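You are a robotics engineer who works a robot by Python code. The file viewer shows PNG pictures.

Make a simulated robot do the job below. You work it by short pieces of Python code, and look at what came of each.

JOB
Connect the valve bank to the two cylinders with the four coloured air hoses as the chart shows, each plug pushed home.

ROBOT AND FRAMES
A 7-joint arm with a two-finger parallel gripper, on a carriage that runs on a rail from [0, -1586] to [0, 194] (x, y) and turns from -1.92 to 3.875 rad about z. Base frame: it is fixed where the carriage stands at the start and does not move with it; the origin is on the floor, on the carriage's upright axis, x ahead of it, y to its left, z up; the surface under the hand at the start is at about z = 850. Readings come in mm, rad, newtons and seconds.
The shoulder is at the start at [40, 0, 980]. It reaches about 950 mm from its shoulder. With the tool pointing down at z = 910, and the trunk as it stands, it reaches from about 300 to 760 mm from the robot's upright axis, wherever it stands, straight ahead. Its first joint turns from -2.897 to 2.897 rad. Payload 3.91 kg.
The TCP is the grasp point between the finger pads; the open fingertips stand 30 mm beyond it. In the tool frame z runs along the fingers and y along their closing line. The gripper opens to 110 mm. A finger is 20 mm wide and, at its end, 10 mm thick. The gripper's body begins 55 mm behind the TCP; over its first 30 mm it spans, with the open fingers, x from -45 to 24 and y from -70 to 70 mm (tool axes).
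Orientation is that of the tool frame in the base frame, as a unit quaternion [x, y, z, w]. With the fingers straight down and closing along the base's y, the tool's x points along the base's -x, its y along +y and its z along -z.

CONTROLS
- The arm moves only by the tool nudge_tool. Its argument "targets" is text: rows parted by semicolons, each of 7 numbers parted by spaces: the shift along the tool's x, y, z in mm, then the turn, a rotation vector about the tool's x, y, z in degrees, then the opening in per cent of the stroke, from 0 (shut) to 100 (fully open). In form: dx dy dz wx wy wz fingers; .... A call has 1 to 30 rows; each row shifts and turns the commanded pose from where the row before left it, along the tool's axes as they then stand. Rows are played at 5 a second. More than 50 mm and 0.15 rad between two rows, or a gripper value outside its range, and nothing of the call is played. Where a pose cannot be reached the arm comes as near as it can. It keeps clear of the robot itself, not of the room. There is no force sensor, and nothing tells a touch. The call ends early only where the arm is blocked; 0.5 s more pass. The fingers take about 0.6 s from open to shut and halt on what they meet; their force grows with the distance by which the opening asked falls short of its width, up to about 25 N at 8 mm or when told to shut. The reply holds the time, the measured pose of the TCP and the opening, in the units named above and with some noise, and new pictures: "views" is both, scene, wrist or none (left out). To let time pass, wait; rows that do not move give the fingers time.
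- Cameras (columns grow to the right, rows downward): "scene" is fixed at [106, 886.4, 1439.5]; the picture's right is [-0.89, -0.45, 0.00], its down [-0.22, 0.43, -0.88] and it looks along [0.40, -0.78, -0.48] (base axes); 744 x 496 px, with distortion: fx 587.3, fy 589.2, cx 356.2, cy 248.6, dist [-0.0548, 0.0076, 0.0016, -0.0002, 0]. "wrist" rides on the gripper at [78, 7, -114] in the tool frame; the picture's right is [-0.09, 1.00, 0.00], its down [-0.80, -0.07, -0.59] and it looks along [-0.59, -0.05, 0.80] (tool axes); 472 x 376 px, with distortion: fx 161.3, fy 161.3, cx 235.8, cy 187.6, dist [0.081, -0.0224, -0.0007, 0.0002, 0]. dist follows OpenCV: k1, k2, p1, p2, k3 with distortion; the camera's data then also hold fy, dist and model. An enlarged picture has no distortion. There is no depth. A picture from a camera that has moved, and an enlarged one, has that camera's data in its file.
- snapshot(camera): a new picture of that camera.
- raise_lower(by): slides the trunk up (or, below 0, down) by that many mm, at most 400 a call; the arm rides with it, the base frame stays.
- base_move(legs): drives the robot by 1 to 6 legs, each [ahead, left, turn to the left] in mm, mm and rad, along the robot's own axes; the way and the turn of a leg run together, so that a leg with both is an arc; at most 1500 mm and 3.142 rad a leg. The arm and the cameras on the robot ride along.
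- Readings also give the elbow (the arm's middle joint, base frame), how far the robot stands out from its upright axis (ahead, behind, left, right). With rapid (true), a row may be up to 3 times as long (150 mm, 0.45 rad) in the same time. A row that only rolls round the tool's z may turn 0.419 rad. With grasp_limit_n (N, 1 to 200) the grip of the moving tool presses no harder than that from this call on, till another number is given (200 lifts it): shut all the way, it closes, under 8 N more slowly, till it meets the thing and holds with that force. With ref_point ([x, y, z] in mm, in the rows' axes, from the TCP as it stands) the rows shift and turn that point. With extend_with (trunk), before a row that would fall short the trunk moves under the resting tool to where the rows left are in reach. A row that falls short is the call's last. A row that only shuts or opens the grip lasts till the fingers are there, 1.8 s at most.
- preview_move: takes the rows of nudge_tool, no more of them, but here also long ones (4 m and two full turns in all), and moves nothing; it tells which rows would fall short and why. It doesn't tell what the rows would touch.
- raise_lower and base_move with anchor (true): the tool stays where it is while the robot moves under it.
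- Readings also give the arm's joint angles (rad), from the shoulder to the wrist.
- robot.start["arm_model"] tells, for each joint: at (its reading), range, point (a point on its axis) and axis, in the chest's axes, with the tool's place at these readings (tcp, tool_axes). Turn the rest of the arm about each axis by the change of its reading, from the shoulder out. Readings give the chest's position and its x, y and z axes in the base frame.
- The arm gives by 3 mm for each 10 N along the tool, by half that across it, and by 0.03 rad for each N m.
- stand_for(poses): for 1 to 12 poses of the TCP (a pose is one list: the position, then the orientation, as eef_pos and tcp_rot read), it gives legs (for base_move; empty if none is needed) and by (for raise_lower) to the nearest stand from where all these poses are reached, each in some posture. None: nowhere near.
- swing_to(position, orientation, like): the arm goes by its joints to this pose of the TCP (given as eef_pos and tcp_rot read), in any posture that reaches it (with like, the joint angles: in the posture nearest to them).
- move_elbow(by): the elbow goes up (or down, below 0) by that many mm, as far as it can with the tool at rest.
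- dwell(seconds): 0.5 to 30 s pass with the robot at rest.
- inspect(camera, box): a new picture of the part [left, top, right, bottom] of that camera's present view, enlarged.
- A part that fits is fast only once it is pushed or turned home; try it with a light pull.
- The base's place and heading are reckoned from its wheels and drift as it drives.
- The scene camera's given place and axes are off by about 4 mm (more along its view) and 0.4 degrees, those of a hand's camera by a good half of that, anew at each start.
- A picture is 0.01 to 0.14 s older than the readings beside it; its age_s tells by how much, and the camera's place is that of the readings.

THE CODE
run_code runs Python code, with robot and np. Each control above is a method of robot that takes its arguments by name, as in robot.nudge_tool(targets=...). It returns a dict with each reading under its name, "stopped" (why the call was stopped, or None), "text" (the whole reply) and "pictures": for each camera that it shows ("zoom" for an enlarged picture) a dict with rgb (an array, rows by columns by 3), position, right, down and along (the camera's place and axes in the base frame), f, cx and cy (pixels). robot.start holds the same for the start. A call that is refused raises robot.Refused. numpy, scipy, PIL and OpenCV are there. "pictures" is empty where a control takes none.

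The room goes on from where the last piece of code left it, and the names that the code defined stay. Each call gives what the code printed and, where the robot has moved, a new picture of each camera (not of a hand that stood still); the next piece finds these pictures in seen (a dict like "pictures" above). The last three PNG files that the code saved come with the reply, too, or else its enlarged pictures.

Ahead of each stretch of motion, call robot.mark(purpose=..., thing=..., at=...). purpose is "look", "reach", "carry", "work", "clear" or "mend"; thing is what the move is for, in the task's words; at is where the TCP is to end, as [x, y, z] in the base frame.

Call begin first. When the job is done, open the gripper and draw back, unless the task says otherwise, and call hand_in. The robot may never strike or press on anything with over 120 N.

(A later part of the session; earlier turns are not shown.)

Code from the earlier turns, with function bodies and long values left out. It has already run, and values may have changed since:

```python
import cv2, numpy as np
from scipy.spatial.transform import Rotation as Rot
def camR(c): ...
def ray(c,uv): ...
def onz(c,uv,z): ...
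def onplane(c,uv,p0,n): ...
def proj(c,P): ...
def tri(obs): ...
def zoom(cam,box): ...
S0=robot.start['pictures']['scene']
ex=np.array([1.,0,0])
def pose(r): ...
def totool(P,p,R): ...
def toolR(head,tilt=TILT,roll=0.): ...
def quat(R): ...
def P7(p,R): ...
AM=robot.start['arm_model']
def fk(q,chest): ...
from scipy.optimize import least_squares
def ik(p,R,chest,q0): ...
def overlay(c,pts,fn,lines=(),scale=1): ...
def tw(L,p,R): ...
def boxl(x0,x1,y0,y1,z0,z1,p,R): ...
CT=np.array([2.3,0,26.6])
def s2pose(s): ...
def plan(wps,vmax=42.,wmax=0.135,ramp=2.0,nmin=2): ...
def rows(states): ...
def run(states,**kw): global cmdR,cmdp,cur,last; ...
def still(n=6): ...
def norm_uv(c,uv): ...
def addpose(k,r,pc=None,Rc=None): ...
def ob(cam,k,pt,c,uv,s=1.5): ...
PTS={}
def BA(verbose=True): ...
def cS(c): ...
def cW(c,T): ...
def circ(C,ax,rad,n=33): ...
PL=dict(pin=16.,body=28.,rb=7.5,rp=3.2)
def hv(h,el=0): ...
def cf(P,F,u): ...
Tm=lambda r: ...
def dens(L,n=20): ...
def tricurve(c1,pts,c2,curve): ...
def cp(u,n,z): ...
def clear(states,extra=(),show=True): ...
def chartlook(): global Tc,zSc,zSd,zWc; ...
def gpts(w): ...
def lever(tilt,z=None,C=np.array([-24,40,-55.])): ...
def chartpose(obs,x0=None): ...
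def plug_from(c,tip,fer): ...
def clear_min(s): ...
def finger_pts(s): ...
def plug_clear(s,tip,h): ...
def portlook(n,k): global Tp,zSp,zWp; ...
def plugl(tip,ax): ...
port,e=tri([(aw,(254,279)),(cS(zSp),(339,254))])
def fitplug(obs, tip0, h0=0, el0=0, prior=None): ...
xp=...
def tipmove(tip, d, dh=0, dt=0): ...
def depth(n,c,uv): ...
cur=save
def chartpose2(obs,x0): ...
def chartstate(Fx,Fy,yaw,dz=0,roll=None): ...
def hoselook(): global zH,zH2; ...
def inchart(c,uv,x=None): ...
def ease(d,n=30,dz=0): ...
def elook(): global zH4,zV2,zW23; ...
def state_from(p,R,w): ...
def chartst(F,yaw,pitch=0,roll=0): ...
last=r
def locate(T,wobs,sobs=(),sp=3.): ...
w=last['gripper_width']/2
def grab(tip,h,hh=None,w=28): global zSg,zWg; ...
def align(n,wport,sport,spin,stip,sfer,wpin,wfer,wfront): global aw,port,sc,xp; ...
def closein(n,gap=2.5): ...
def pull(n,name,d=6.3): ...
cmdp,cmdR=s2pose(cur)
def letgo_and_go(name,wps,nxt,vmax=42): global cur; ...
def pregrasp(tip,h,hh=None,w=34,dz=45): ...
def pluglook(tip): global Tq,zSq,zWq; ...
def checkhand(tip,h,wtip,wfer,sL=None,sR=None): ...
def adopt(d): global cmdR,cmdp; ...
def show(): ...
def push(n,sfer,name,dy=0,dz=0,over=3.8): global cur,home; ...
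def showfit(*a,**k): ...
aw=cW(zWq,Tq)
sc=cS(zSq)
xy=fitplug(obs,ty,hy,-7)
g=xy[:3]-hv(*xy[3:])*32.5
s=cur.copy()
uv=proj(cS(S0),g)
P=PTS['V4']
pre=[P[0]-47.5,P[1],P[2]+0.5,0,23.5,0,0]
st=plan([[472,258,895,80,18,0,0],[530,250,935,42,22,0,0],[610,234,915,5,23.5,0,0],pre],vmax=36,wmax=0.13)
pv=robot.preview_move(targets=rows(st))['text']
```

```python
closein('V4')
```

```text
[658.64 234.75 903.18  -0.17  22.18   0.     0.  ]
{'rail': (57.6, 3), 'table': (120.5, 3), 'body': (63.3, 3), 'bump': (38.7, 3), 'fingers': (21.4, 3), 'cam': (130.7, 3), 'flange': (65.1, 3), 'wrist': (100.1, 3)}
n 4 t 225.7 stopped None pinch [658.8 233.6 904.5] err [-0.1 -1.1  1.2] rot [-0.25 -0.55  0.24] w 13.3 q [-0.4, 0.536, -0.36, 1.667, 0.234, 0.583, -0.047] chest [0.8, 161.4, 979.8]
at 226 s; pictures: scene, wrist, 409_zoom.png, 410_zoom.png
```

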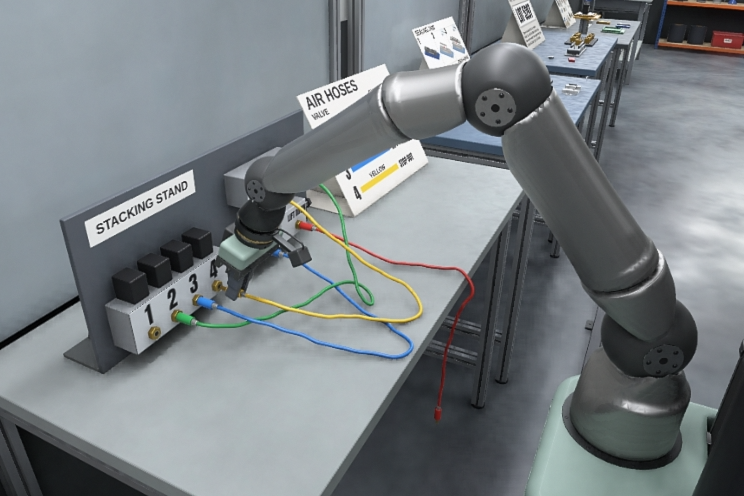

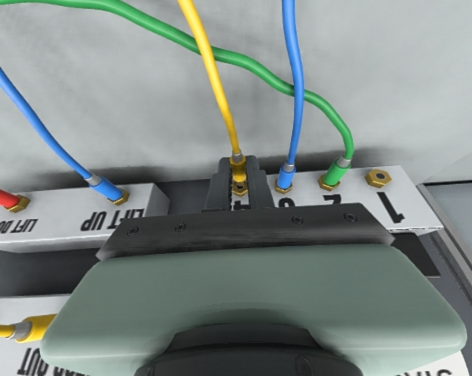

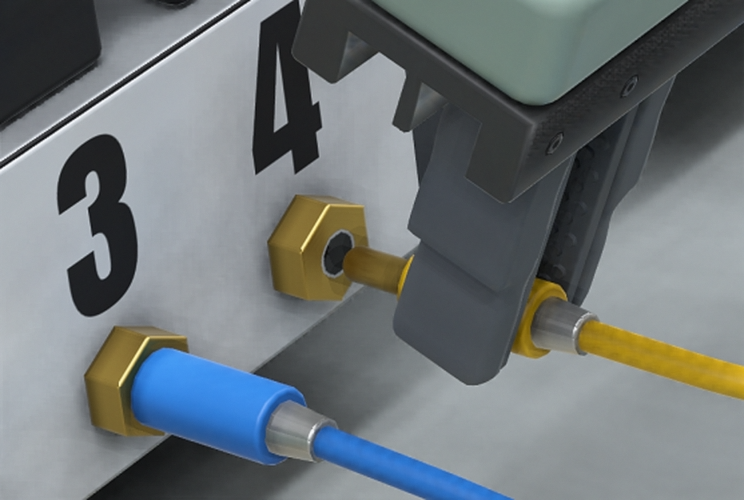

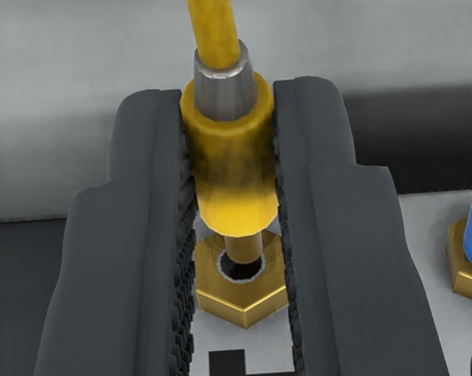

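```python
align('V4',(240,263),(338,253.5),[(370,248),(397,256),(364,283),(388,291)],(343,262),(586,335),[(225,247),(262,245)],(220,54),(240,237))
overlay(sc,[port],'/tmp/b.png',plugl(xp[:3],hv(*xp[3:])));overlay(aw,[port],'/tmp/a.png',plugl(xp[:3],hv(*xp[3:])),scale=2);None
```

```text
port [696.03 233.44 904.4 ] [array([ 0.2, -1. ]), array([-0.4, -1. ])] [696.36 232.68 904.09]
tip [692.97 234.41 904.29] head,el [0.15 0.17] res [-0.9 -0.6 -1.  -0.5  0.5 -0.1 -0.4  0.5 -0.3  0.3 -0.3  0.3  0.3  0.4  0.1  0. ]
port-tip [ 3.06 -0.97  0.11]
at 226 s; pictures: b.png, a.png
```

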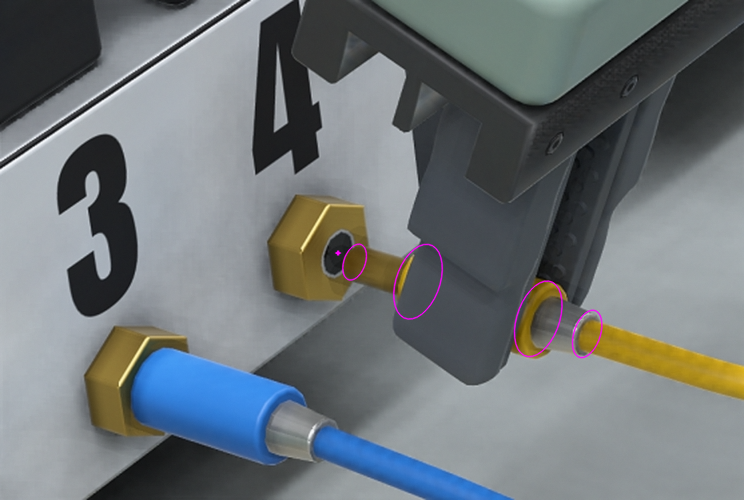

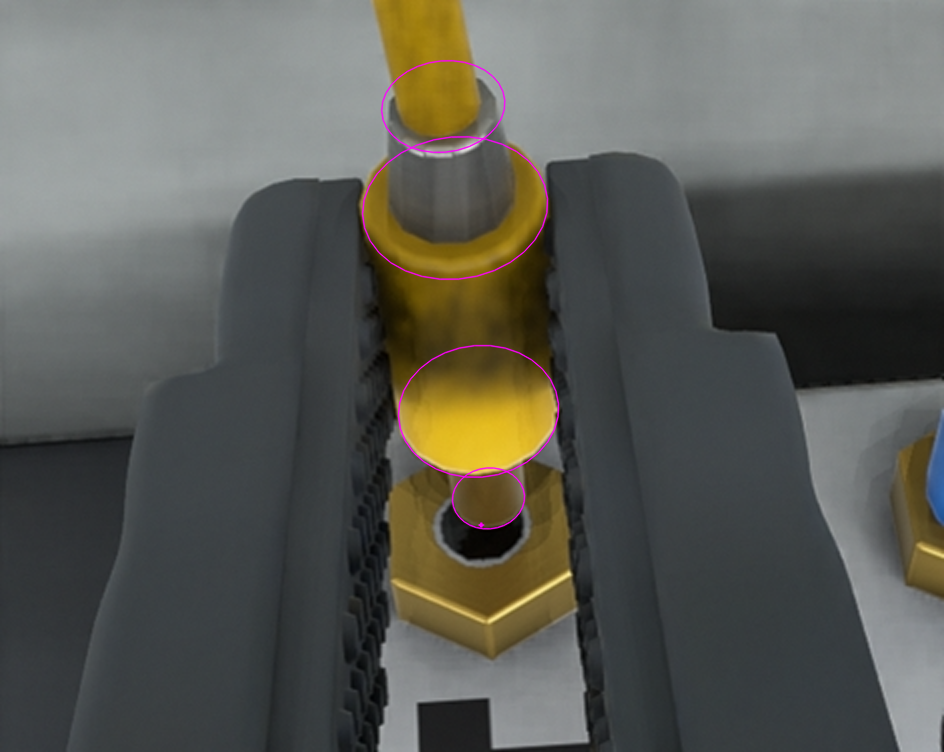

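```python
push('V4',(586,335),'yellow hose plug into valve 4',-0.8,0)
```

```text
ferrule end from port face -56.36 off axis 1.29
travel 24.161386082769102
{'rail': (33.5, 7), 'table': (120.5, 0), 'body': (39.2, 7), 'bump': (14.5, 7), 'fingers': (0.5, 7), 'cam': (113.8, 7), 'flange': (46.0, 7), 'wrist': (80.3, 7)}
n 9 t 227.6 stopped None pinch [679.4 234.4 904.5] err [-3.2  0.4  1.4] rot [-0.13  0.39  0.26] w 13.3 q [-0.372, 0.59, -0.347, 1.569, 0.243, 0.642, -0.052] chest [0.4, 161.2, 979.6]
at 228 s; pictures: scene, wrist, 413_zoom.png, 414_zoom.png
```

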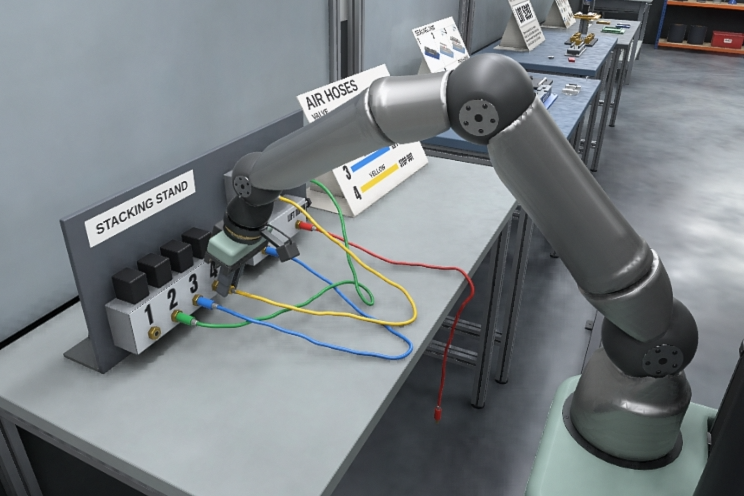

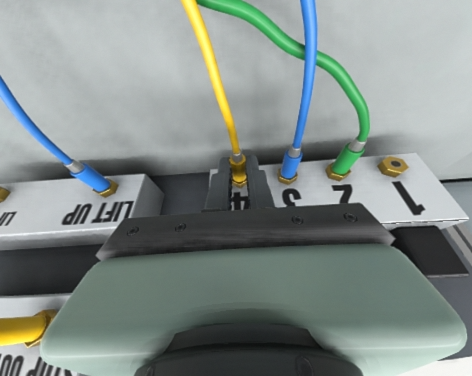

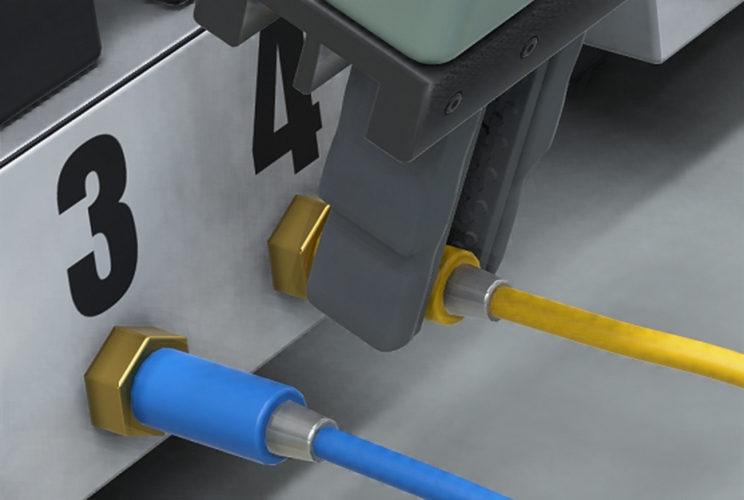

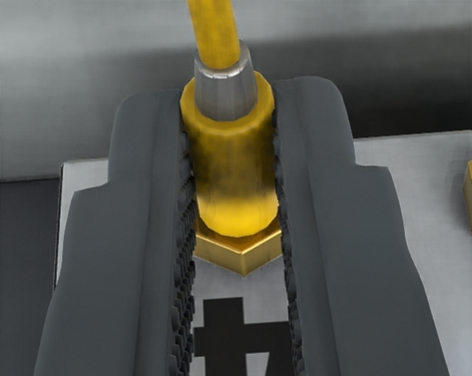

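```python
d=depth('V4',zSp,(498,301))
if d>-37.2: pull('V4','yellow hose plug in valve 4')
```

```text
ferrule end from port face -36.29 off axis 0.1
n 4 t 228.5 stopped None pinch [679.5 234.3 904.2] err [2.7 0.5 0.9] rot [-0.36 -0.55  0.21] w 13.3 q [-0.375, 0.581, -0.349, 1.588, 0.241, 0.618, -0.052] chest [1.3, 161.7, 979.7]
at 229 s; pictures: scene, wrist, 417_zoom.png, 418_zoom.png
```

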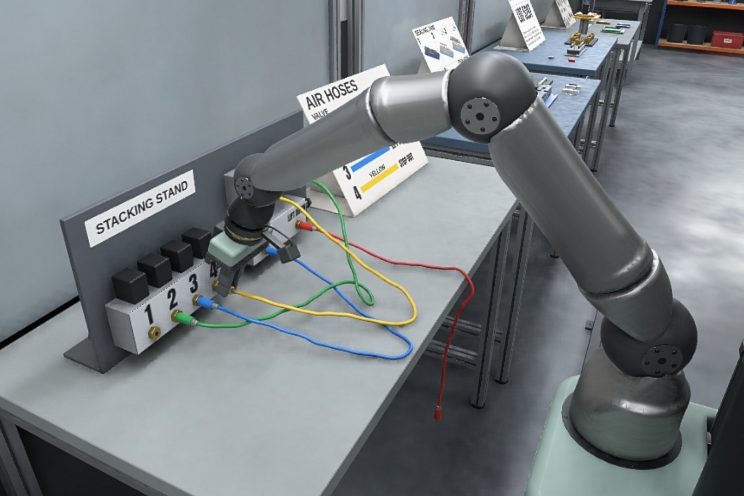

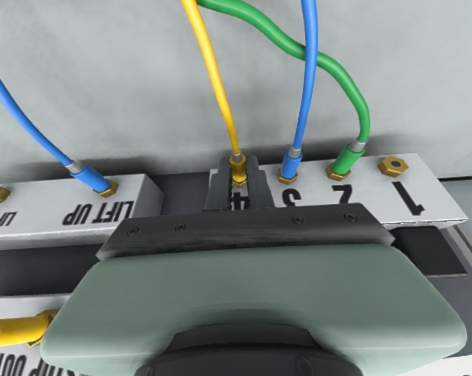

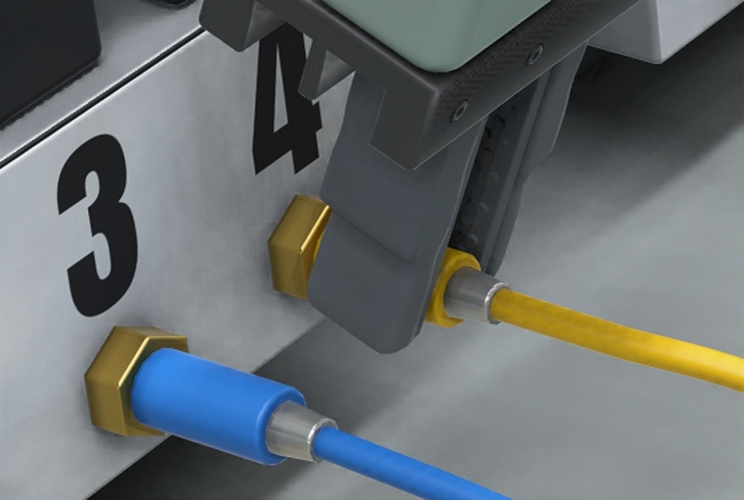

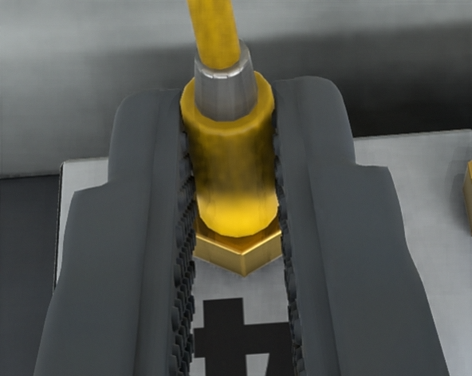

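```python
depth('V4',zSp,(498.5,303))
print(last['text'][:1500])
print(robot.start['arm_model'])
z1=zoom('scene',[388,378,488,444]);z2=zoom('scene',[330,230,730,496])
```

```text
ferrule end from port face -36.52 off axis 0.42
t: 228.5
eef_pos: [671.3, 234.5, 929.6]
tcp_rot: [-0.001, 0.98, -0.003, 0.197]
gripper_width: 13.3
joint angles: [-0.375, 0.581, -0.349, 1.588, 0.241, 0.618, -0.052]
elbow: [265.3, 239.0, 1280.0]
joints allow a turn about the tool's z of: [3.665, -3.84]
trunk travel left (down, up): [-424.0, 166.0]
robot x, y, heading: [-2.5, 161.9, 0.002]
stands out: [692.0, 209.0, 243.0, 1958.0]
chest position: [1.3, 161.7, 979.7]
chest axes: [[1.0, 0.0031, -0.0005], [-0.0031, 1.0, 0.0], [0.0005, 0.0, 1.0]]
{'at': [0.56287, -0.03124, 0.02199, 1.51599, 0.00052, 1.65684, -0.54105], 'range': [[-2.86234, 2.86234], [-1.46608, 2.05949], [-2.56563, 2.56563], [0.03491, 2.56563], [-2.86234, 2.86234], [-2.00713, 2.00713], [-3.00197, 3.00197]], 'point': [[40.0, 0.0, -160.0], [40.0, 0.0, 0.0], [37.0, 1.9, 113.9], [62.4, -13.1, 381.0], [158.0, -70.5, 428.6], [367.0, -196.1, 449.6], [367.0, -196.1, 379.6]], 'axis': [[0.0, 0.0, -1.0], [0.5336, 0.8457, 0.0], [-0.0264, 0.0166, 0.9995], [0.515, 0.8572, -0.0007], [0.854, -0.513, 0.0859], [0.515, 0.8572, -0.0001], [0.0, -0.0001, -1.0]], 'slides': [False, False, False, False, False, False, False], 'tcp': [367.0, -196.1, 244.6], 'tool_axes': [[-1.0, 0.0, 0.0], [0.0, 1.0, -0.0001], [0.0, -0.0001, -1.0]]}
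at 229 s; pictures: 420_zoom.png, 421_zoom.png
```

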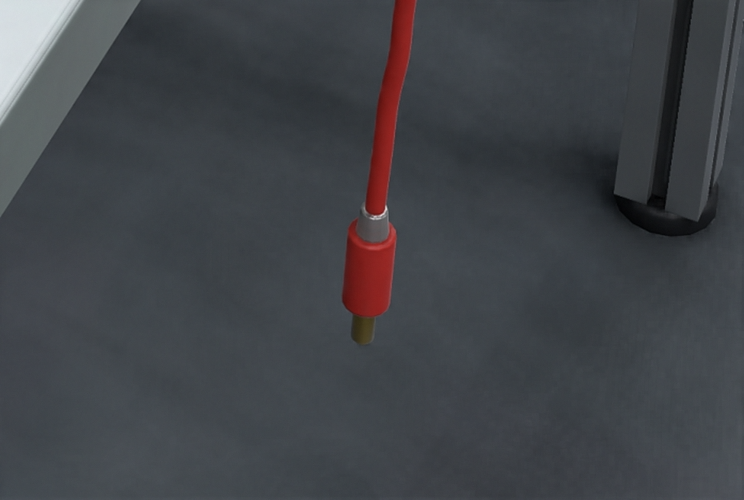

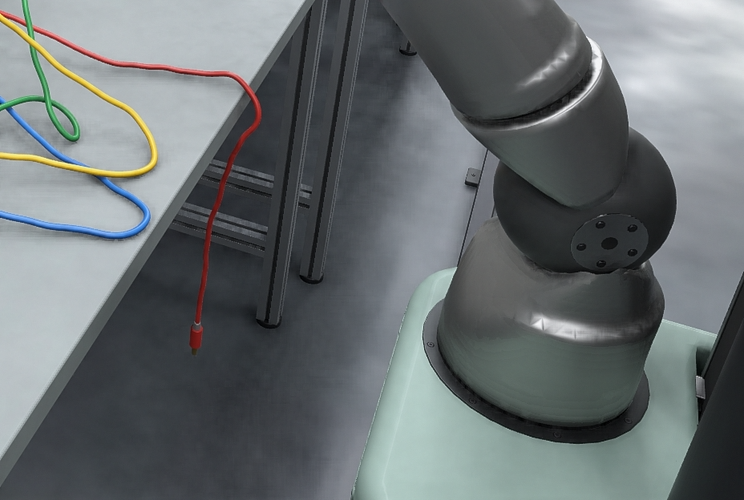

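```python
def redw(c):
    im=c['rgb'].astype(float);m=im[...,0]-(im[...,1]+im[...,2])/2
    out=[]
    for y in range(255,300,5):
        r=m[y-2:y+3].mean(0)[320:420];bg=np.median(np.r_[r[:10],r[-10:]])
        i=np.where(r>bg+30)[0];a,b=i[0],i[-1]
        tl=(bg+r[a+3])/2;tr=(bg+r[b-3])/2
        xl=np.interp(tl,r[a-4:a+4],np.arange(a-4,a+4));xr=np.interp(tr,r[b+4:b-4:-1],np.arange(b+4,b-4,-1))
        out.append((y,320+xl,320+xr))
    return np.array(out)
E=redw(z1);print(E.round(1),(E[:,2]-E[:,1]).mean())
c=cS(z1)
o,d1=ray(c,(E[:,1].mean(),E[:,0].mean()));o,d2=ray(c,(E[:,2].mean(),E[:,0].mean()))
ang=np.arccos(d1@d2);print('dist',14.1/ang)
o,d=ray(c,(368,270))
for t in [1150,1180,1200,1220,1240,1260,1280]: print(t,o+d*t)
c2=cS(z2)
print('hose on edge',onz(c2,(240,80),853),onz(c2,(215,74),853))
for uv in [(420,290),(385,380),(355,485),(440,270),(665,323),(712,338)]:
    print(uv,[onz(c2,uv,z).round(0) for z in (780,800,820)])
print('edge',onz(c2,(310,0),850),onz(c2,(0,452),850), onplane(c2,(0,490),[356,0,0],ex))
print('leg',onz(c2,(268,322),0),onz(c2,(312,277),0))
```

```text
[[255.  345.4 394. ]
 [260.  344.9 393.5]
 [265.  344.5 393. ]
 [270.  343.9 392.5]
 [275.  343.6 392. ]
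 [280.  343.3 391.6]
 [285.  342.7 391. ]
 [290.  342.1 390.5]
 [295.  341.7 390. ]] 48.45285009295855
dist 1332.477868347191
1150 [336.42  85.33 643.92]
1180 [342.42  64.52 623.15]
1200 [346.41  50.65 609.31]
1220 [350.41  36.78 595.47]
1240 [354.41  22.91 581.63]
1260 [358.4    9.03 567.78]
1280 [362.4   -4.84 553.94]
hose on edge [364.96 -89.49 853.  ] [393.16 -89.25 853.  ]
(420, 290) [array([136.,  73., 780.]), array([135.,  97., 800.]), array([134., 122., 820.])]
(385, 380) [array([143., 196., 780.]), array([142., 217., 800.]), array([140., 238., 820.])]
(355, 485) [array([142., 310., 780.]), array([140., 327., 800.]), array([139., 344., 820.])]
(440, 270) [array([124.,  36., 780.]), array([124.,  62., 800.]), array([123.,  87., 820.])]
(665, 323) [array([-62.,  18., 780.]), array([-57.,  44., 800.]), array([-52.,  70., 820.])]
(712, 338) [array([-98.,  20., 780.]), array([-92.,  46., 800.]), array([-86.,  72., 820.])]
edge [ 349.17 -322.09  850.  ] [358.  453.7 850. ] [356.   458.39 818.27]
leg [ 413.38 -661.1     0.  ] [ 371.46 -825.18    0.  ]
at 229 s; pictures: none, as the robot has not moved
```

```python
print(robot.start['text'][:900])
TAB=[(352,1000,-700,560,815,850),(385,1000,-700,560,760,815)]
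def bdist(Q,b):
    lo=np.array(b[0::2]);hi=np.array(b[1::2]);D=np.maximum(lo-Q,Q-hi)
    return np.linalg.norm(np.maximum(D,0),axis=1)+np.minimum(D.max(1),0)
def armpts(q,chest):
    _,_,P=fk(q,chest);t=np.linspace(0,1,14)[:,None]
    return np.r_[np.c_[P[3]+(P[5]-P[3])*t,np.linspace(65,50,14)],np.c_[P[1]+(P[3]-P[1])*t[5:],np.full(9,70)]],P
def ikq(p,R,chest,q0,q3=None,k=3):
    def f(q):
        a,b,_=fk(q,chest);return np.r_[a-p,300*Rot.from_matrix(b.T@R).as_rotvec(),k*(q-q0),(0 if q3 is None else 5*(q[2]-q3))]
    rg=np.array(AM['range']);s=least_squares(f,np.clip(q0,rg[:,0]+1e-3,rg[:,1]-1e-3),bounds=(rg[:,0],rg[:,1]));return s.x,np.linalg.norm(s.fun[:6])
def sim(states,chest,q0,q3=None,every=1):
    q=np.array(q0,float);CH=[(-209,150,chest[1]-175,chest[1]+175,0,chest[2]-160)]
    for i,s in enumerate(states):
        p,R=s2pose(s);q,e=ikq(p,R,chest,q,q3)
        A,P=armpts(q,chest);G=np.vstack(list(gpts(max(s[6],13)).values()));H=np.c_[G[:,:3]@R.T+p,G[:,3]]
        f=lambda X,B:min((bdist(X[:,:3],b)-X[:,3]).min() for b in B)
        if i%every==0 or i==len(states)-1: print(i,np.round(s[:5]).astype(int),'q',q.round(2),'e%.0f'%e,'elb',P[3].round().astype(int),'wr',P[5].round().astype(int),'tab arm %.0f hand %.0f; chest arm %.0f hand %.0f'%(f(A,TAB),f(H,TAB),f(A[:14],CH),f(H,CH)))
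    return q
sv=cur.copy()
RP=np.array([368,-30,530.])
w1=[[655,234,945,2,24,0,27],[560,232,1000,25,16,0,34],[450,222,1005,58,4,0,40]]
st1=plan(w1);q=sim(st1,np.array([0,161,980.]),last['joint angles'],every=3)
for y in np.linspace(161,-230,9): q,e=ikq(*s2pose(st1[-1]),np.array([0,y,980.]),q)
cur=np.array(w1[-1],float)
tz=toolR(135,-66)[:,2]
w2=[[300,165,960,92,-15,0,44],[235,95,810,102,-32,0,44],[262,58,650,122,-54,0,44],list(RP-tz*95)+[135,-66,0,44],list(RP)+[135,-66,0,44]]
st2=plan(w2);cur=sv
print(len(st2));sim(st2,np.array([0,-230,980.]),q,every=2);print();sim(st2,np.array([0,-230,980.]),q,q3=0,every=2)
```

```text
t: 0.0
eef_pos: [367.2, -194.5, 1225.0]
tcp_rot: [0.0, 1.0, 0.0, 0.0]
gripper_width: 110.1
joint angles: [0.564, -0.031, 0.023, 1.517, 0.0, 1.656, -0.541]
elbow: [63.0, -13.9, 1361.4]
trunk travel left (down, up): [-425.0, 165.0]
robot x, y, heading: [-2.1, 1.5, 0.002]
stands out: [420.0, 209.0, 404.0, 1796.0]
chest position: [-0.3, -0.6, 979.1]
chest axes: [[1.0, 0.0, 0.0], [0.0, 1.0, 0.0], [0.0, 0.0, 1.0]]
0 [673 234 913   0  23] q [-0.39  0.56 -0.35  1.6   0.24  0.62 -0.05] e0 elb [ 259  236 1284] wr [ 585  234 1127] tab arm 227 hand 57; chest arm 404 hand 408
3 [599 233 987  14  20] q [-0.36  0.31 -0.3   1.73  0.21  0.78 -0.3 ] e0 elb [ 185  203 1331] wr [ 524  214 1206] tab arm 299 hand 131; chest arm 432 hand 399
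6 [ 520  230 1003   36   12] q [-0.32  0.18 -0.25  1.84  0.19  0.96 -0.65] e0 elb [ 141  184 1348] wr [ 483  203 1230] tab arm 315 hand 148; chest arm 438 hand 389
9 [ 455  223 1005   56    5] q [-0.33  0.08 -0.22  1.93  0.09  1.08 -0.91] e0 elb [ 106  175 1356] wr [ 446  209 1236] tab arm 327 hand 151; chest arm 435 hand 330
10 [ 450  222 1005   58    4] q [-0.33  0.07 -0.22  1.94  0.08  1.09 -0.94] e0 elb [ 103  174 1356] wr [ 443  210 1236] tab arm 328 hand 151; chest arm 434 hand 326
21
0 [ 443  220 1005   60    3] q [-0.83  0.56  0.01  1.24  0.01  1.28 -0.21] e0 elb [ 197  -56 1282] wr [ 437  211 1236] tab arm 282 hand 151; chest arm 399 hand 427
2 [393 207 999  72  -2] q [-0.86  0.5   0.05  1.36 -0.04  1.32 -0.34] e0 elb [ 178  -65 1296] wr [ 396  216 1231] tab arm 291 hand 145; chest arm 408 hand 381
4 [336 185 981  85  -9] q [-0.92  0.44  0.09  1.52 -0.12  1.33 -0.44] e0 elb [ 156  -72 1308] wr [ 339  224 1209] tab arm 300 hand 125; chest arm 407 hand 322
6 [281 151 940  95 -19] q [-1.    0.41  0.12  1.71 -0.22  1.31 -0.45] e0 elb [ 137  -70 1313] wr [ 275  226 1159] tab arm 268 hand 92; chest arm 382 hand 249
8 [247 119 874  98 -25] q [-1.07  0.46  0.12  1.87 -0.29  1.21 -0.37] e0 elb [ 134  -50 1303] wr [ 233  219 1082] tab arm 211 hand 76; chest arm 329 hand 182
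10 [235  92 800 103 -33] q [-1.13  0.61  0.1   1.95 -0.4   1.13 -0.3 ] e0 elb [ 141   -4 1271] wr [206 218 992] tab arm 153 hand 72; chest arm 272 hand 143
12 [245  74 723 112 -44] q [-1.22  0.83  0.05  1.93 -0.55  1.1  -0.25] e0 elb [ 142   58 1208] wr [185 224 889] tab arm 122 hand 71; chest arm 228 hand 129
14 [262  58 649 122 -54] q [-1.33  1.08 -0.03  1.86 -0.71  1.08 -0.19] e0 elb [ 126  112 1126] wr [162 218 782] tab arm 142 hand 109; chest arm 195 hand 126
16 [292  41 587 133 -64] q [-1.42  1.31 -0.11  1.77 -0.87  1.07 -0.13] e0 elb [  99  142 1040] wr [148 194 686] tab arm 165 hand 133; chest arm 170 hand 117
18 [342  -1 541 135 -66] q [-1.38  1.45 -0.19  1.74 -0.96  0.97 -0.08] e0 elb [119 143 988] wr [191 149 633] tab arm 138 hand 120; chest arm 143 hand 116
20 [368 -30 530 135 -66] q [-1.35  1.49 -0.24  1.75 -1.02  0.89 -0.05] e0 elb [133 140 973] wr [218 120 622] tab arm 119 hand 106; chest arm 129 hand 119

0 [ 443  220 1005   60    3] q [-0.84  0.56  0.    1.24  0.01  1.28 -0.21] e0 elb [ 197  -56 1282] wr [ 437  211 1236] tab arm 282 hand 151; chest arm 399 hand 427
2 [393 207 999  72  -2] q [-0.89  0.5   0.01  1.36 -0.02  1.32 -0.35] e0 elb [ 175  -63 1296] wr [ 396  216 1231] tab arm 292 hand 145; chest arm 408 hand 381
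4 [336 185 981  85  -9] q [-0.98  0.44  0.01  1.52 -0.08  1.33 -0.47] e0 elb [ 149  -68 1308] wr [ 339  224 1209] tab arm 302 hand 125; chest arm 407 hand 322
6 [281 151 940  95 -19] q [-1.09  0.41  0.01  1.71 -0.18  1.31 -0.48] e0 elb [ 126  -65 1313] wr [ 275  226 1159] tab arm 268 hand 92; chest arm 382 hand 249
8 [247 119 874  98 -25] q [-1.16  0.46  0.    1.87 -0.24  1.2  -0.42] e0 elb [ 120  -44 1304] wr [ 233  219 1082] tab arm 211 hand 76; chest arm 330 hand 182
10 [235  92 800 103 -33] q [-1.22  0.6  -0.    1.95 -0.34  1.11 -0.35] e0 elb [ 125    2 1271] wr [206 218 992] tab arm 153 hand 72; chest arm 273 hand 143
12 [245  74 723 112 -44] q [-1.28  0.83 -0.02  1.93 -0.51  1.08 -0.29] e0 elb [ 129   63 1209] wr [185 224 889] tab arm 122 hand 71; chest arm 228 hand 129
14 [262  58 649 122 -54] q [-1.33  1.08 -0.03  1.86 -0.71  1.08 -0.19] e0 elb [ 124  113 1126] wr [162 218 782] tab arm 142 hand 109; chest arm 195 hand 126
16 [292  41 587 133 -64] q [-1.37  1.31 -0.05  1.77 -0.93  1.12 -0.09] e0 elb [ 118  139 1042] wr [148 194 686] tab arm 159 hand 133; chest arm 168 hand 117
18 [342  -1 541 135 -66] q [-1.25  1.44 -0.06  1.74 -1.12  1.09  0.  ] e0 elb [163 131 993] wr [191 149 633] tab arm 117 hand 120; chest arm 138 hand 116
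20 [368 -30 530 135 -66] q [-1.14  1.46 -0.04  1.75 -1.25  1.09  0.06] e0 elb [199 117 984] wr [218 120 622] tab arm 86 hand 106; chest arm 125 hand 119
at 229 s; pictures: none, as the robot has not moved
```

```python
robot.mark(purpose='clear',thing='yellow hose plug in valve 4',at=list(s2pose(np.array(w1[-1],float))[0]))
s=cur.copy();s[0]+=2.2;s[6]=27;run([s,s])
st=plan(w1);clear(st);run(st)
robot.mark(purpose='mend',thing='red hose plug hanging over the table edge',at=list(s2pose(np.r_[RP,135,-66,0,44])[0]))
r=robot.base_move(legs=[[0,-390,0]],anchor=True);last=r;print(r['text'])
p,R=pose(r);print(p+R@CT,p-cmdp,np.degrees(Rot.from_matrix(R@cmdR.T).as_rotvec()))
```

```text
n 2 t 229.0 stopped None pinch [679.6 234.5 904.2] err [0.8 0.7 1. ] rot [-0.47 -0.19  0.19] w 27.0 q [-0.377, 0.585, -0.353, 1.58, 0.237, 0.627, -0.047] chest [0.9, 161.7, 979.7]
{'rail': (42.4, 0), 'table': (128.7, 0), 'body': (48.3, 0), 'bump': (23.4, 0), 'fingers': (8.6, 0), 'cam': (125.1, 0), 'flange': (58.6, 0), 'wrist': (92.8, 0)}
n 12 t 231.7 stopped None pinch [ 450.3  221.3 1004.9] err [ 0.2 -0.6 -0.1] rot [-0.27 -0.21  0.04] w 40.1 q [-0.288, 0.066, -0.176, 1.946, 0.07, 1.084, -0.93] chest [0.9, 161.6, 979.7]
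t: 240.0
eef_pos: [450.9, 223.5, 1032.2]
tcp_rot: [-0.483, 0.875, 0.015, 0.031]
gripper_width: 40.1
joint angles: [-0.81, 0.565, 0.026, 1.229, -0.007, 1.279, -0.175]
elbow: [201.8, -55.6, 1276.7]
trunk travel left (down, up): [-424.0, 166.0]
robot x, y, heading: [1.2, -225.2, 0.003]
stands out: [510.0, 209.0, 630.0, 1571.0]
chest position: [-0.0, -224.0, 979.1]
chest axes: [[1.0, 0.0008, -0.0001], [-0.0008, 1.0, 0.0], [0.0001, 0.0, 1.0]]
[ 450.73  223.05 1005.51] [0.67 1.13 0.5 ] [-0.16 -0.15 -0.21]
at 240 s; pictures: scene, wrist
```

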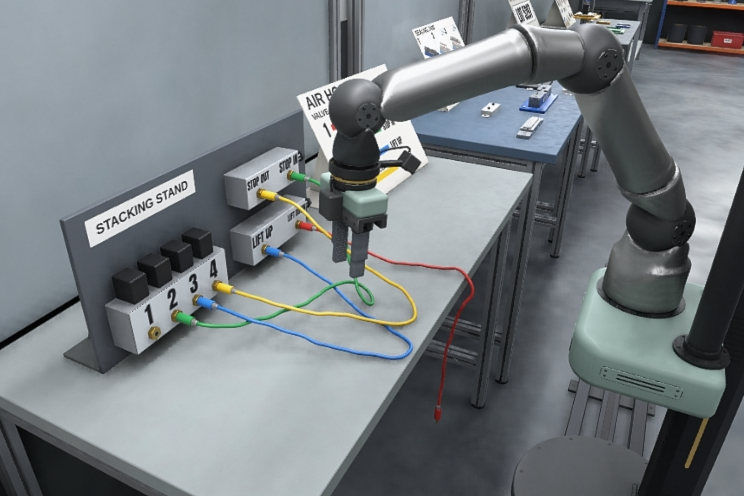

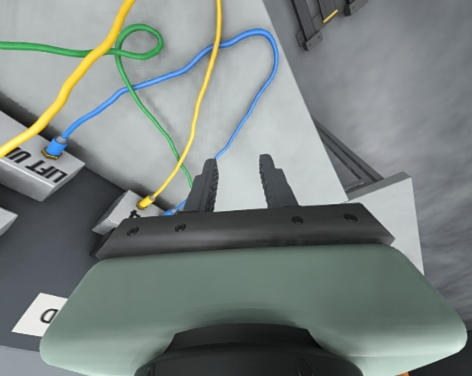

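```python
S1=r['pictures']['scene'];zr0=zoom('scene',[388,378,488,444])
RP=np.array([368,-25,535.])
w2=[[300,165,960,92,-15,0,44],[235,98,810,102,-32,0,44],[250,78,665,120,-52,0,44],list(RP-tz*125)+[133,-64,0,44]]
st=plan(w2,vmax=42,wmax=0.125);print(len(st))
sim(st,np.array(last['chest position']),last['joint angles'],every=3)
pv=robot.preview_move(targets=rows(st))['text'];print(pv[:400])
if 'every row' in pv:
    r=run(st);print(r['elbow'])
    Tq=Tm(last);zr1=zoom('scene',[388,378,488,444])
```

```text
19
0 [ 444  221 1005   60    3] q [-0.81  0.55  0.03  1.26 -0.01  1.28 -0.2 ] e0 elb [ 198  -56 1284] wr [ 438  211 1236] tab arm 282 hand 151; chest arm 402 hand 424
3 [372 200 994  77  -4] q [-0.85  0.46  0.1   1.43 -0.07  1.32 -0.38] e0 elb [ 171  -69 1302] wr [ 377  219 1225] tab arm 294 hand 140; chest arm 411 hand 357
6 [294 161 955  93 -16] q [-0.95  0.4   0.15  1.67 -0.2   1.33 -0.46] e0 elb [ 142  -72 1315] wr [ 291  227 1177] tab arm 283 hand 102; chest arm 392 hand 266
9 [243 113 860  99 -27] q [-1.05  0.47  0.15  1.92 -0.32  1.19 -0.34] e0 elb [ 138  -43 1301] wr [ 227  218 1066] tab arm 199 hand 76; chest arm 316 hand 167
12 [238  89 748 109 -40] q [-1.18  0.76  0.1   1.93 -0.51  1.12 -0.25] e0 elb [ 148   44 1229] wr [190 232 923] tab arm 128 hand 70; chest arm 243 hand 134
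15 [255  74 645 123 -55] q [-1.33  1.09  0.    1.82 -0.73  1.12 -0.18] e0 elb [ 125  121 1120] wr [152 234 777] tab arm 152 hand 118; chest arm 200 hand 129
18 [287  56 586 133 -64] q [-1.41  1.31 -0.08  1.75 -0.88  1.11 -0.13] e0 elb [ 104  148 1040] wr [145 209 685] tab arm 166 hand 136; chest arm 174 hand 123
every row is in reach
n 19 t 244.4 stopped None pinch [288.5  55.1 586.3] err [ 1.2 -0.6  0.3] rot [-0.28 -0.21 -0.1 ] w 44.2 q [-1.393, 1.312, -0.07, 1.738, -0.885, 1.124, -0.127] chest [-0.6, -226.9, 979.0]
[108.3, 145.2, 1039.3]
at 244 s; pictures: scene, wrist, 426_zoom.png, 429_zoom.png
```

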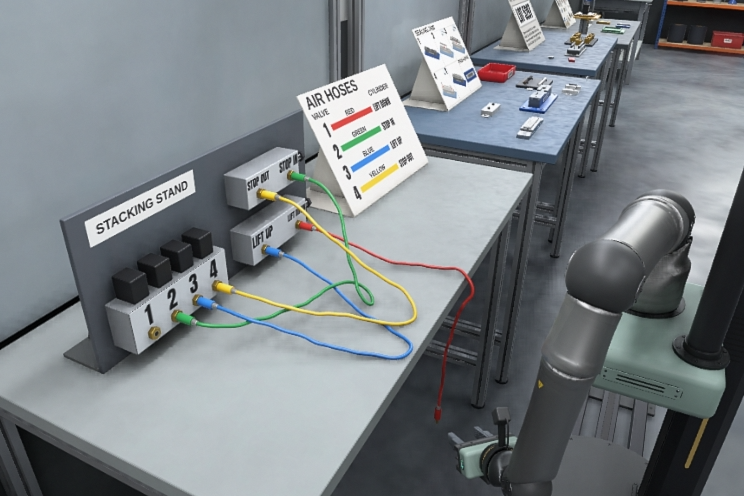

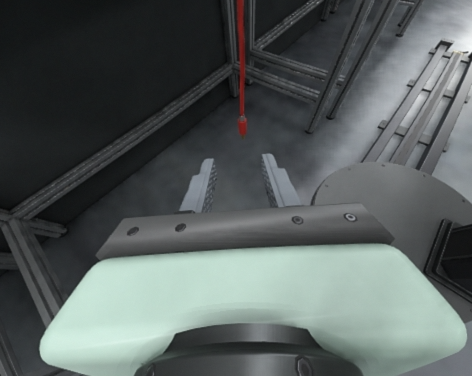

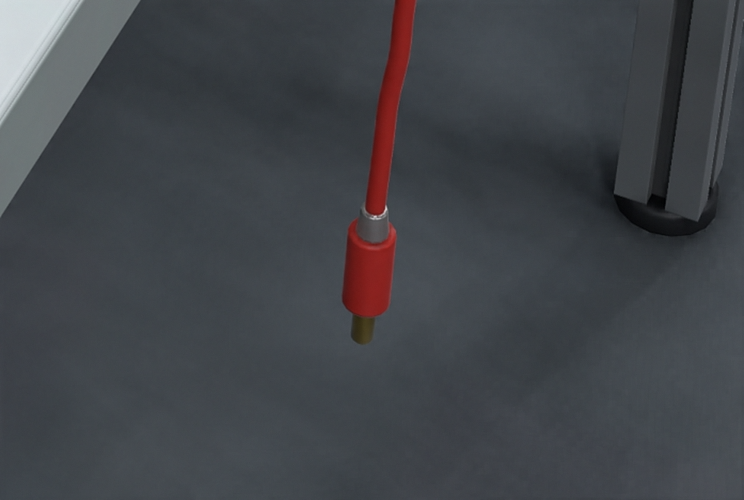

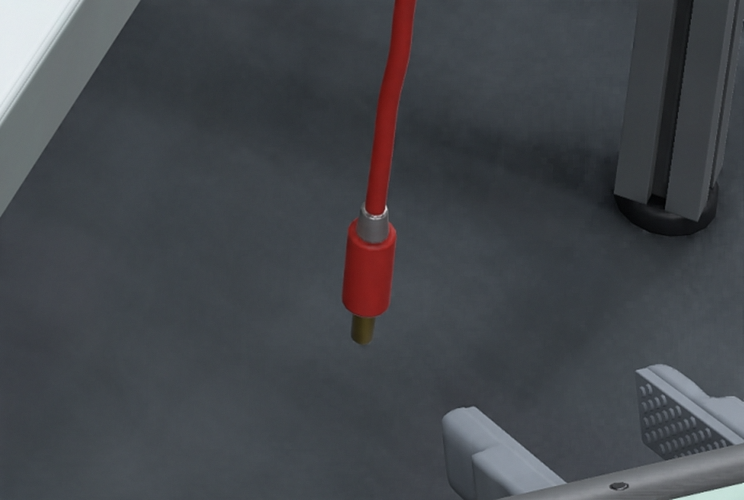

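```python
Wr=r['pictures']['wrist'];zw1=zoom('wrist',[203,96,281,158])
```

```text
Traceback (most recent call last):
  File "code133", line 1, in <module>
    Wr=r['pictures']['wrist'];zw1=zoom('wrist',[203,96,281,158])
       ~~~~~~~~~~~~~^^^^^^^^^
KeyError: 'wrist'
at 244 s; pictures: none, as the robot has not moved
```

```python
Wr=seen['wrist'];zw1=zoom('wrist',[203,96,281,158])
```

```text
at 244 s; pictures: 431_zoom.png
```

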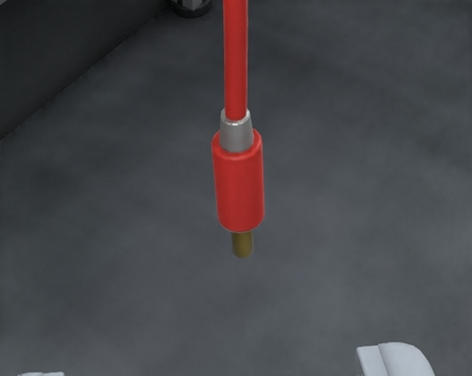

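```python
aw=cW(zw1,Tq);sc=cS(zr1);print(aw['position'],aw['f'])
a,e=tri([(aw,(243,251)),(sc,(362,337))]);b,e2=tri([(aw,(236,116)),(sc,(375,211))])
print(a,e,b,e2,np.linalg.norm(a-b),(a-b)/np.linalg.norm(a-b),np.linalg.norm(a-aw['position']))
def fitfree(obs,tip0,ax0,sp=20):
    ax0=np.array(ax0,float)/np.linalg.norm(ax0);u=np.cross(ax0,[1,0,0.]);u/=np.linalg.norm(u);v=np.cross(ax0,u)
    def A(x): a=ax0+np.radians(x[3])*u+np.radians(x[4])*v;return a/np.linalg.norm(a)
    def f(x):
        tip=x[:3];ax=A(x);out=[]
        for c,k,uv in obs:
            o,d=ray(c,uv)
            if k in('pin','body'):
                n=np.cross(d,ax);n/=np.linalg.norm(n);out.append((abs((tip-o)@n)-PL['rp' if k=='pin' else 'rb'])/0.2)
            elif k=='fer':
                w=tip-ax*53.8-o;out+=list((w-d*(w@d))/0.5)
            else:
                off,rad=dict(tip=(0.9,2.9),front=(16.8,7.2),rear=(42.3,7.2))[k]
                w=circ(tip-ax*off,ax,rad,181)-o;out.append(np.linalg.norm(w-np.outer(w@d,d),axis=1).min()/0.4)
        return np.r_[out,x[3:]/sp]
    s=least_squares(f,np.r_[tip0,0,0],method='lm');print('tip',s.x[:3],'axis',A(s.x).round(3),'res',s.fun.round(1));return s.x[:3],A(s.x)
obs=[(aw,'body',(212,155)),(aw,'body',(263,152)),(aw,'body',(217,212)),(aw,'body',(265,210)),(aw,'pin',(231.5,243)),(aw,'pin',(254,242)),(aw,'tip',(243,259)),(aw,'fer',(236,116)),(aw,'front',(241,232.5)),
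(sc,'body',(345.4,255)),(sc,'body',(394,255)),(sc,'body',(341.7,295)),(sc,'body',(390,295)),(sc,'tip',(362,345)),(sc,'fer',(375,211)),(sc,'front',(365,317))]
tr_,ar_=fitfree(obs,a,[0,0,-1])
overlay(sc,[],'/tmp/b.png',plugl(tr_,ar_));overlay(aw,[],'/tmp/a.png',plugl(tr_,ar_),scale=2)
w=last['gripper_width']/2
print([ (proj(sc,Tq[0]+Tq[1]@np.array(p))).round(1) for p in [(10,-w,30),(10,w,30)]])
```

```text
[222.91 118.92 713.17] 983.9
[376.   -52.8  478.51] [array([ 0.1, -1.3]), array([0.2, 1.4])] [375.86 -52.88 529.1 ] [array([ 0.4, -1.3]), array([-0.2,  1.2])] 50.5949478622009 [ 0.  0. -1.] 328.62426749637183
code15:3: RuntimeWarning: invalid value encountered in divide
  ax=np.array(ax,float)/np.linalg.norm(ax);u=np.cross(ax,[0,0,1.]);u/=np.linalg.norm(u);v=np.cross(ax,u)
Traceback (most recent call last):
  File "code135", line 22, in <module>
    tr_,ar_=fitfree(obs,a,[0,0,-1])
            ~~~~~~~^^^^^^^^^^^^^^^^
  File "code135", line 19, in fitfree
    s=least_squares(f,np.r_[tip0,0,0],method='lm');print('tip',s.x[:3],'axis',A(s.x).round(3),'res',s.fun.round(1));return s.x[:3],A(s.x)
ValueError: Residuals are not finite in the initial point.
at 244 s; pictures: none, as the robot has not moved
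```

```python
def circ(c,ax,r,n=37):
    ax=np.array(ax,float)/np.linalg.norm(ax);u=np.cross(ax,[0,0,1.] if abs(ax[2])<0.9 else [1.,0,0]);u/=np.linalg.norm(u);v=np.cross(ax,u)
    t=np.linspace(0,2*np.pi,n)[:,None];return np.array(c)+r*(np.cos(t)*u+np.sin(t)*v)
tr_,ar_=fitfree(obs,a,[0,0,-1])
w=last['gripper_width']/2
def fingerlines(T,w):
    L=[]
    for s in (-1,1):
        for y in (w,w+10):
            L.append(np.array([T[0]+T[1]@np.array(p) for p in [(10,s*y,0),(10,s*y,30),(-10,s*y,30),(-10,s*y,0)]]))
    return L
overlay(sc,[],'/tmp/b.png',plugl(tr_,ar_)+fingerlines(Tq,w),scale=2);overlay(aw,[],'/tmp/a.png',plugl(tr_,ar_)+fingerlines(Tq,w),scale=2)
print([ (proj(sc,Tq[0]+Tq[1]@np.array(p))).round(1) for p in [(10,-w,30),(10,w,30)]])
print({k:v for k,v in zw1.items() if k!='rgb'})
```

```text
tip [376.65 -53.64 476.31] axis [ 0.02 -0.03 -1.  ] res [ 1.   1.1  1.2  1.4  1.   0.7  1.4  0.9 -0.3  1.   0.7  0.6 -0.4 -0.2  0.4  1.1  0.   0.2 -0.2  1.8  0.1 -0.1]
[array([481.3, 406.9]), array([636.2, 372.4])]
{'position': array([219.8, 120.3, 715.5]), 'right': array([-0.76, -0.65, -0.08]), 'down': array([-0.55,  0.69, -0.46]), 'along': array([ 0.36, -0.31, -0.88]), 'f': 983.9, 'cx': 198.7, 'cy': 550.2, 'age_s': 0.021}
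at 244 s; pictures: b.png, a.png
```

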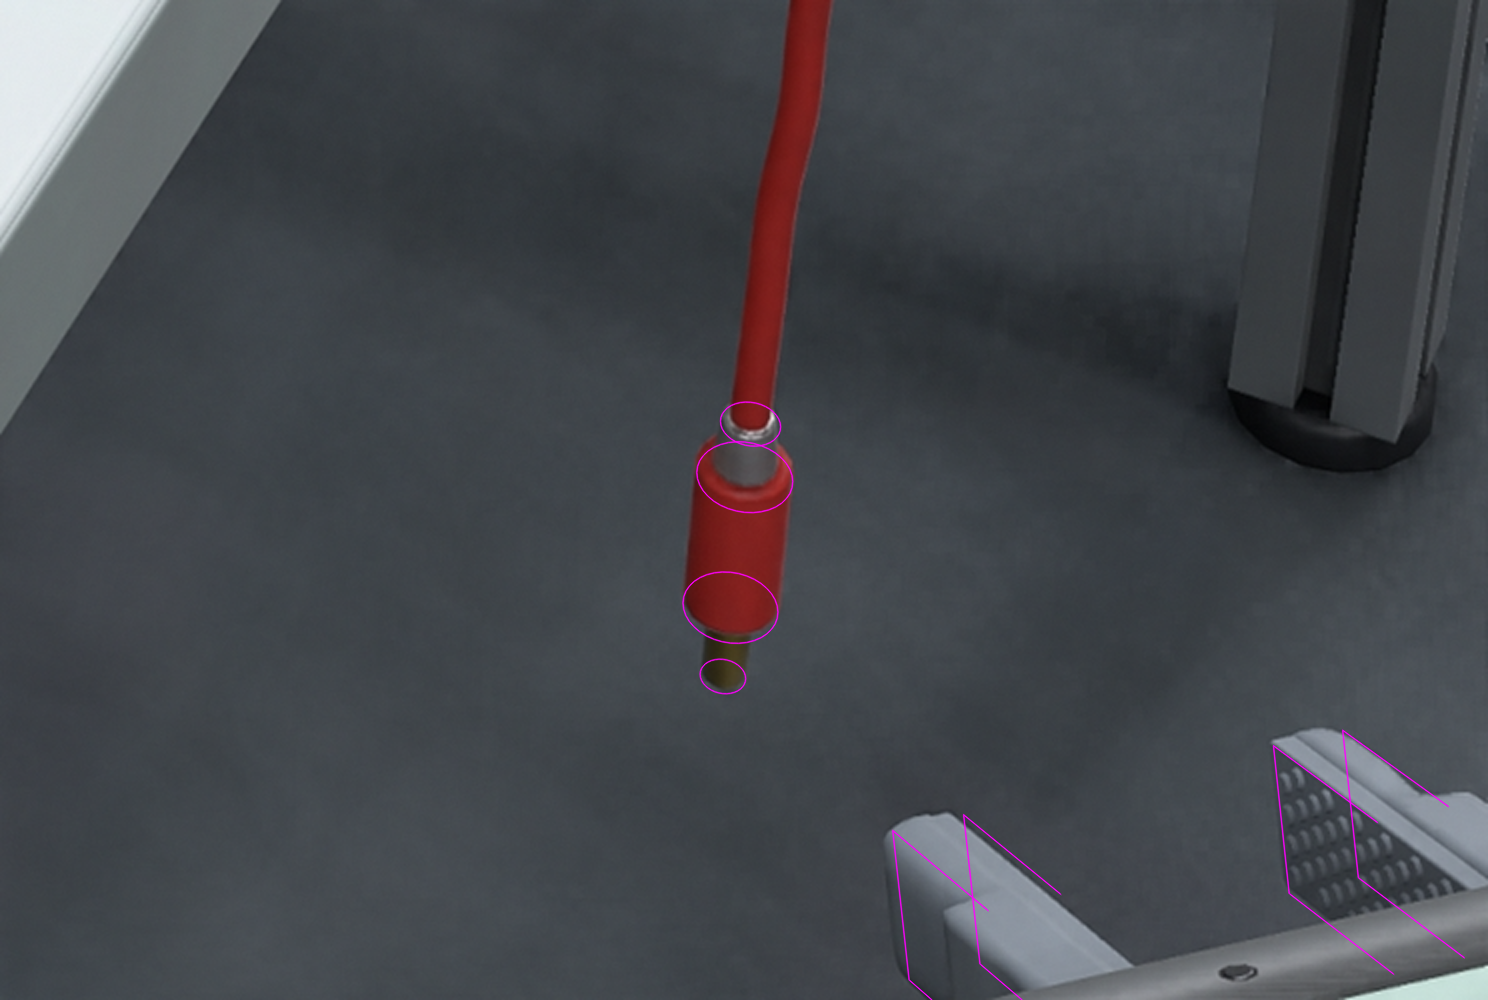

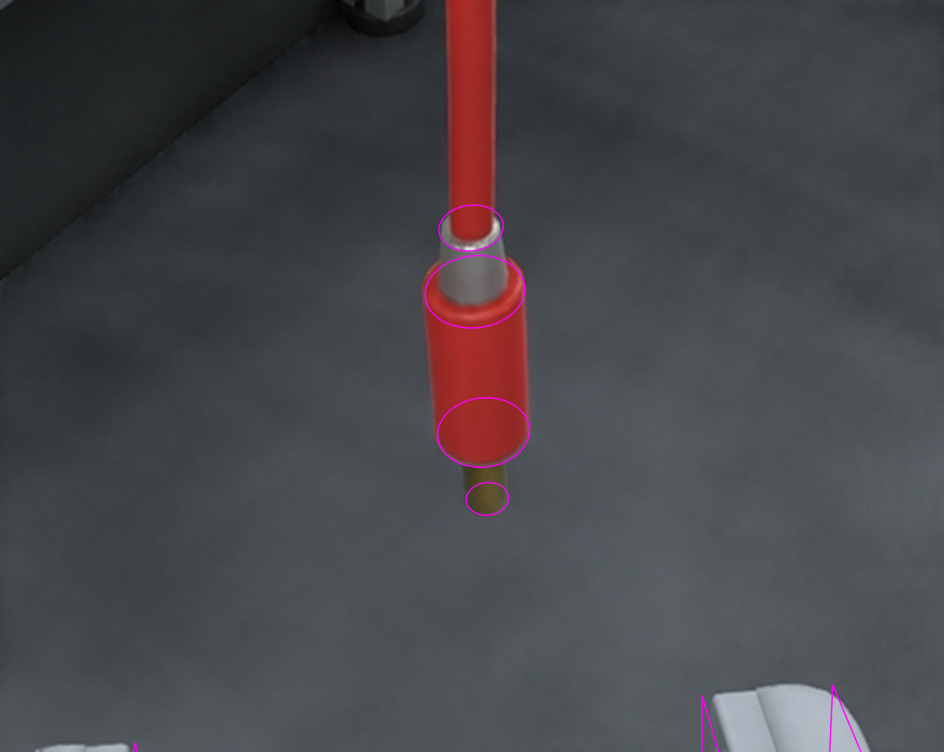

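```python
AXT=toolR(0,24).T@ex
def ori(ax,head):
    s=least_squares(lambda a:toolR(head,a[0],a[1])@AXT-ax,[-66,0]);return [head,s.x[0],s.x[1]]
g=tr_-ar_*32.5;o_=ori(ar_,133);print(g,o_)
o_=[133,(o_[1]-66)/2,o_[2]/2];tz=toolR(*o_)[:,2]
robot.mark(purpose='mend',thing='red hose plug hanging over the table edge',at=list(s2pose(np.r_[g,o_,40])[0]))
st=plan([list(g-tz*32)+o_+[40]],vmax=30)
sim(st+[np.r_[g,o_,40]],np.array(last['chest position']),last['joint angles'],every=2)
pv=robot.preview_move(targets=rows(st))['text'];print(pv[:400])
Tq1,zw1a=Tq,zw1
if 'every row' in pv:
    r=run(st);print(r['elbow'])
    Tq=Tm(last);zr2=zoom('scene',[398,388,488,448]);zw2=zoom('wrist',[200,122,278,184])
```

```text
[376.06 -52.73 508.79] [133, np.float64(-67.87378928124215), np.float64(0.3255385147617063)]
0 [291  51 583 133 -64] q [-1.39  1.32 -0.07  1.74 -0.89  1.11 -0.12] e0 elb [ 110  144 1036] wr [148 205 682] tab arm 163 hand 136; chest arm 172 hand 123
2 [315  21 560 133 -65] q [-1.37  1.38 -0.12  1.75 -0.94  1.05 -0.08] e0 elb [ 121  145 1012] wr [171 175 655] tab arm 146 hand 131; chest arm 155 hand 112
4 [342 -14 534 133 -66] q [-1.33  1.47 -0.17  1.74 -0.99  0.98 -0.05] e0 elb [135 143 982] wr [197 142 625] tab arm 128 hand 122; chest arm 137 hand 109
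6 [356 -31 521 133 -67] q [-1.32  1.51 -0.19  1.73 -1.01  0.95 -0.03] e0 elb [142 141 965] wr [210 126 610] tab arm 121 hand 121; chest arm 129 hand 110
7 [376 -53 509 133 -67] q [-1.29  1.55 -0.23  1.72 -1.05  0.9  -0.01] e0 elb [154 136 950] wr [230 104 597] tab arm 107 hand 116; chest arm 120 hand 116
every row is in reach
n 7 t 246.5 stopped None pinch [357.5 -30.6 522.6] err [1.7 0.8 1.2] rot [-0.4   0.11 -0.44] w 40.3 q [-1.311, 1.508, -0.192, 1.728, -1.009, 0.96, -0.035] chest [-0.6, -226.9, 979.0]
[143.6, 141.7, 963.6]
at 246 s; pictures: scene, wrist, 434_zoom.png, 435_zoom.png
```

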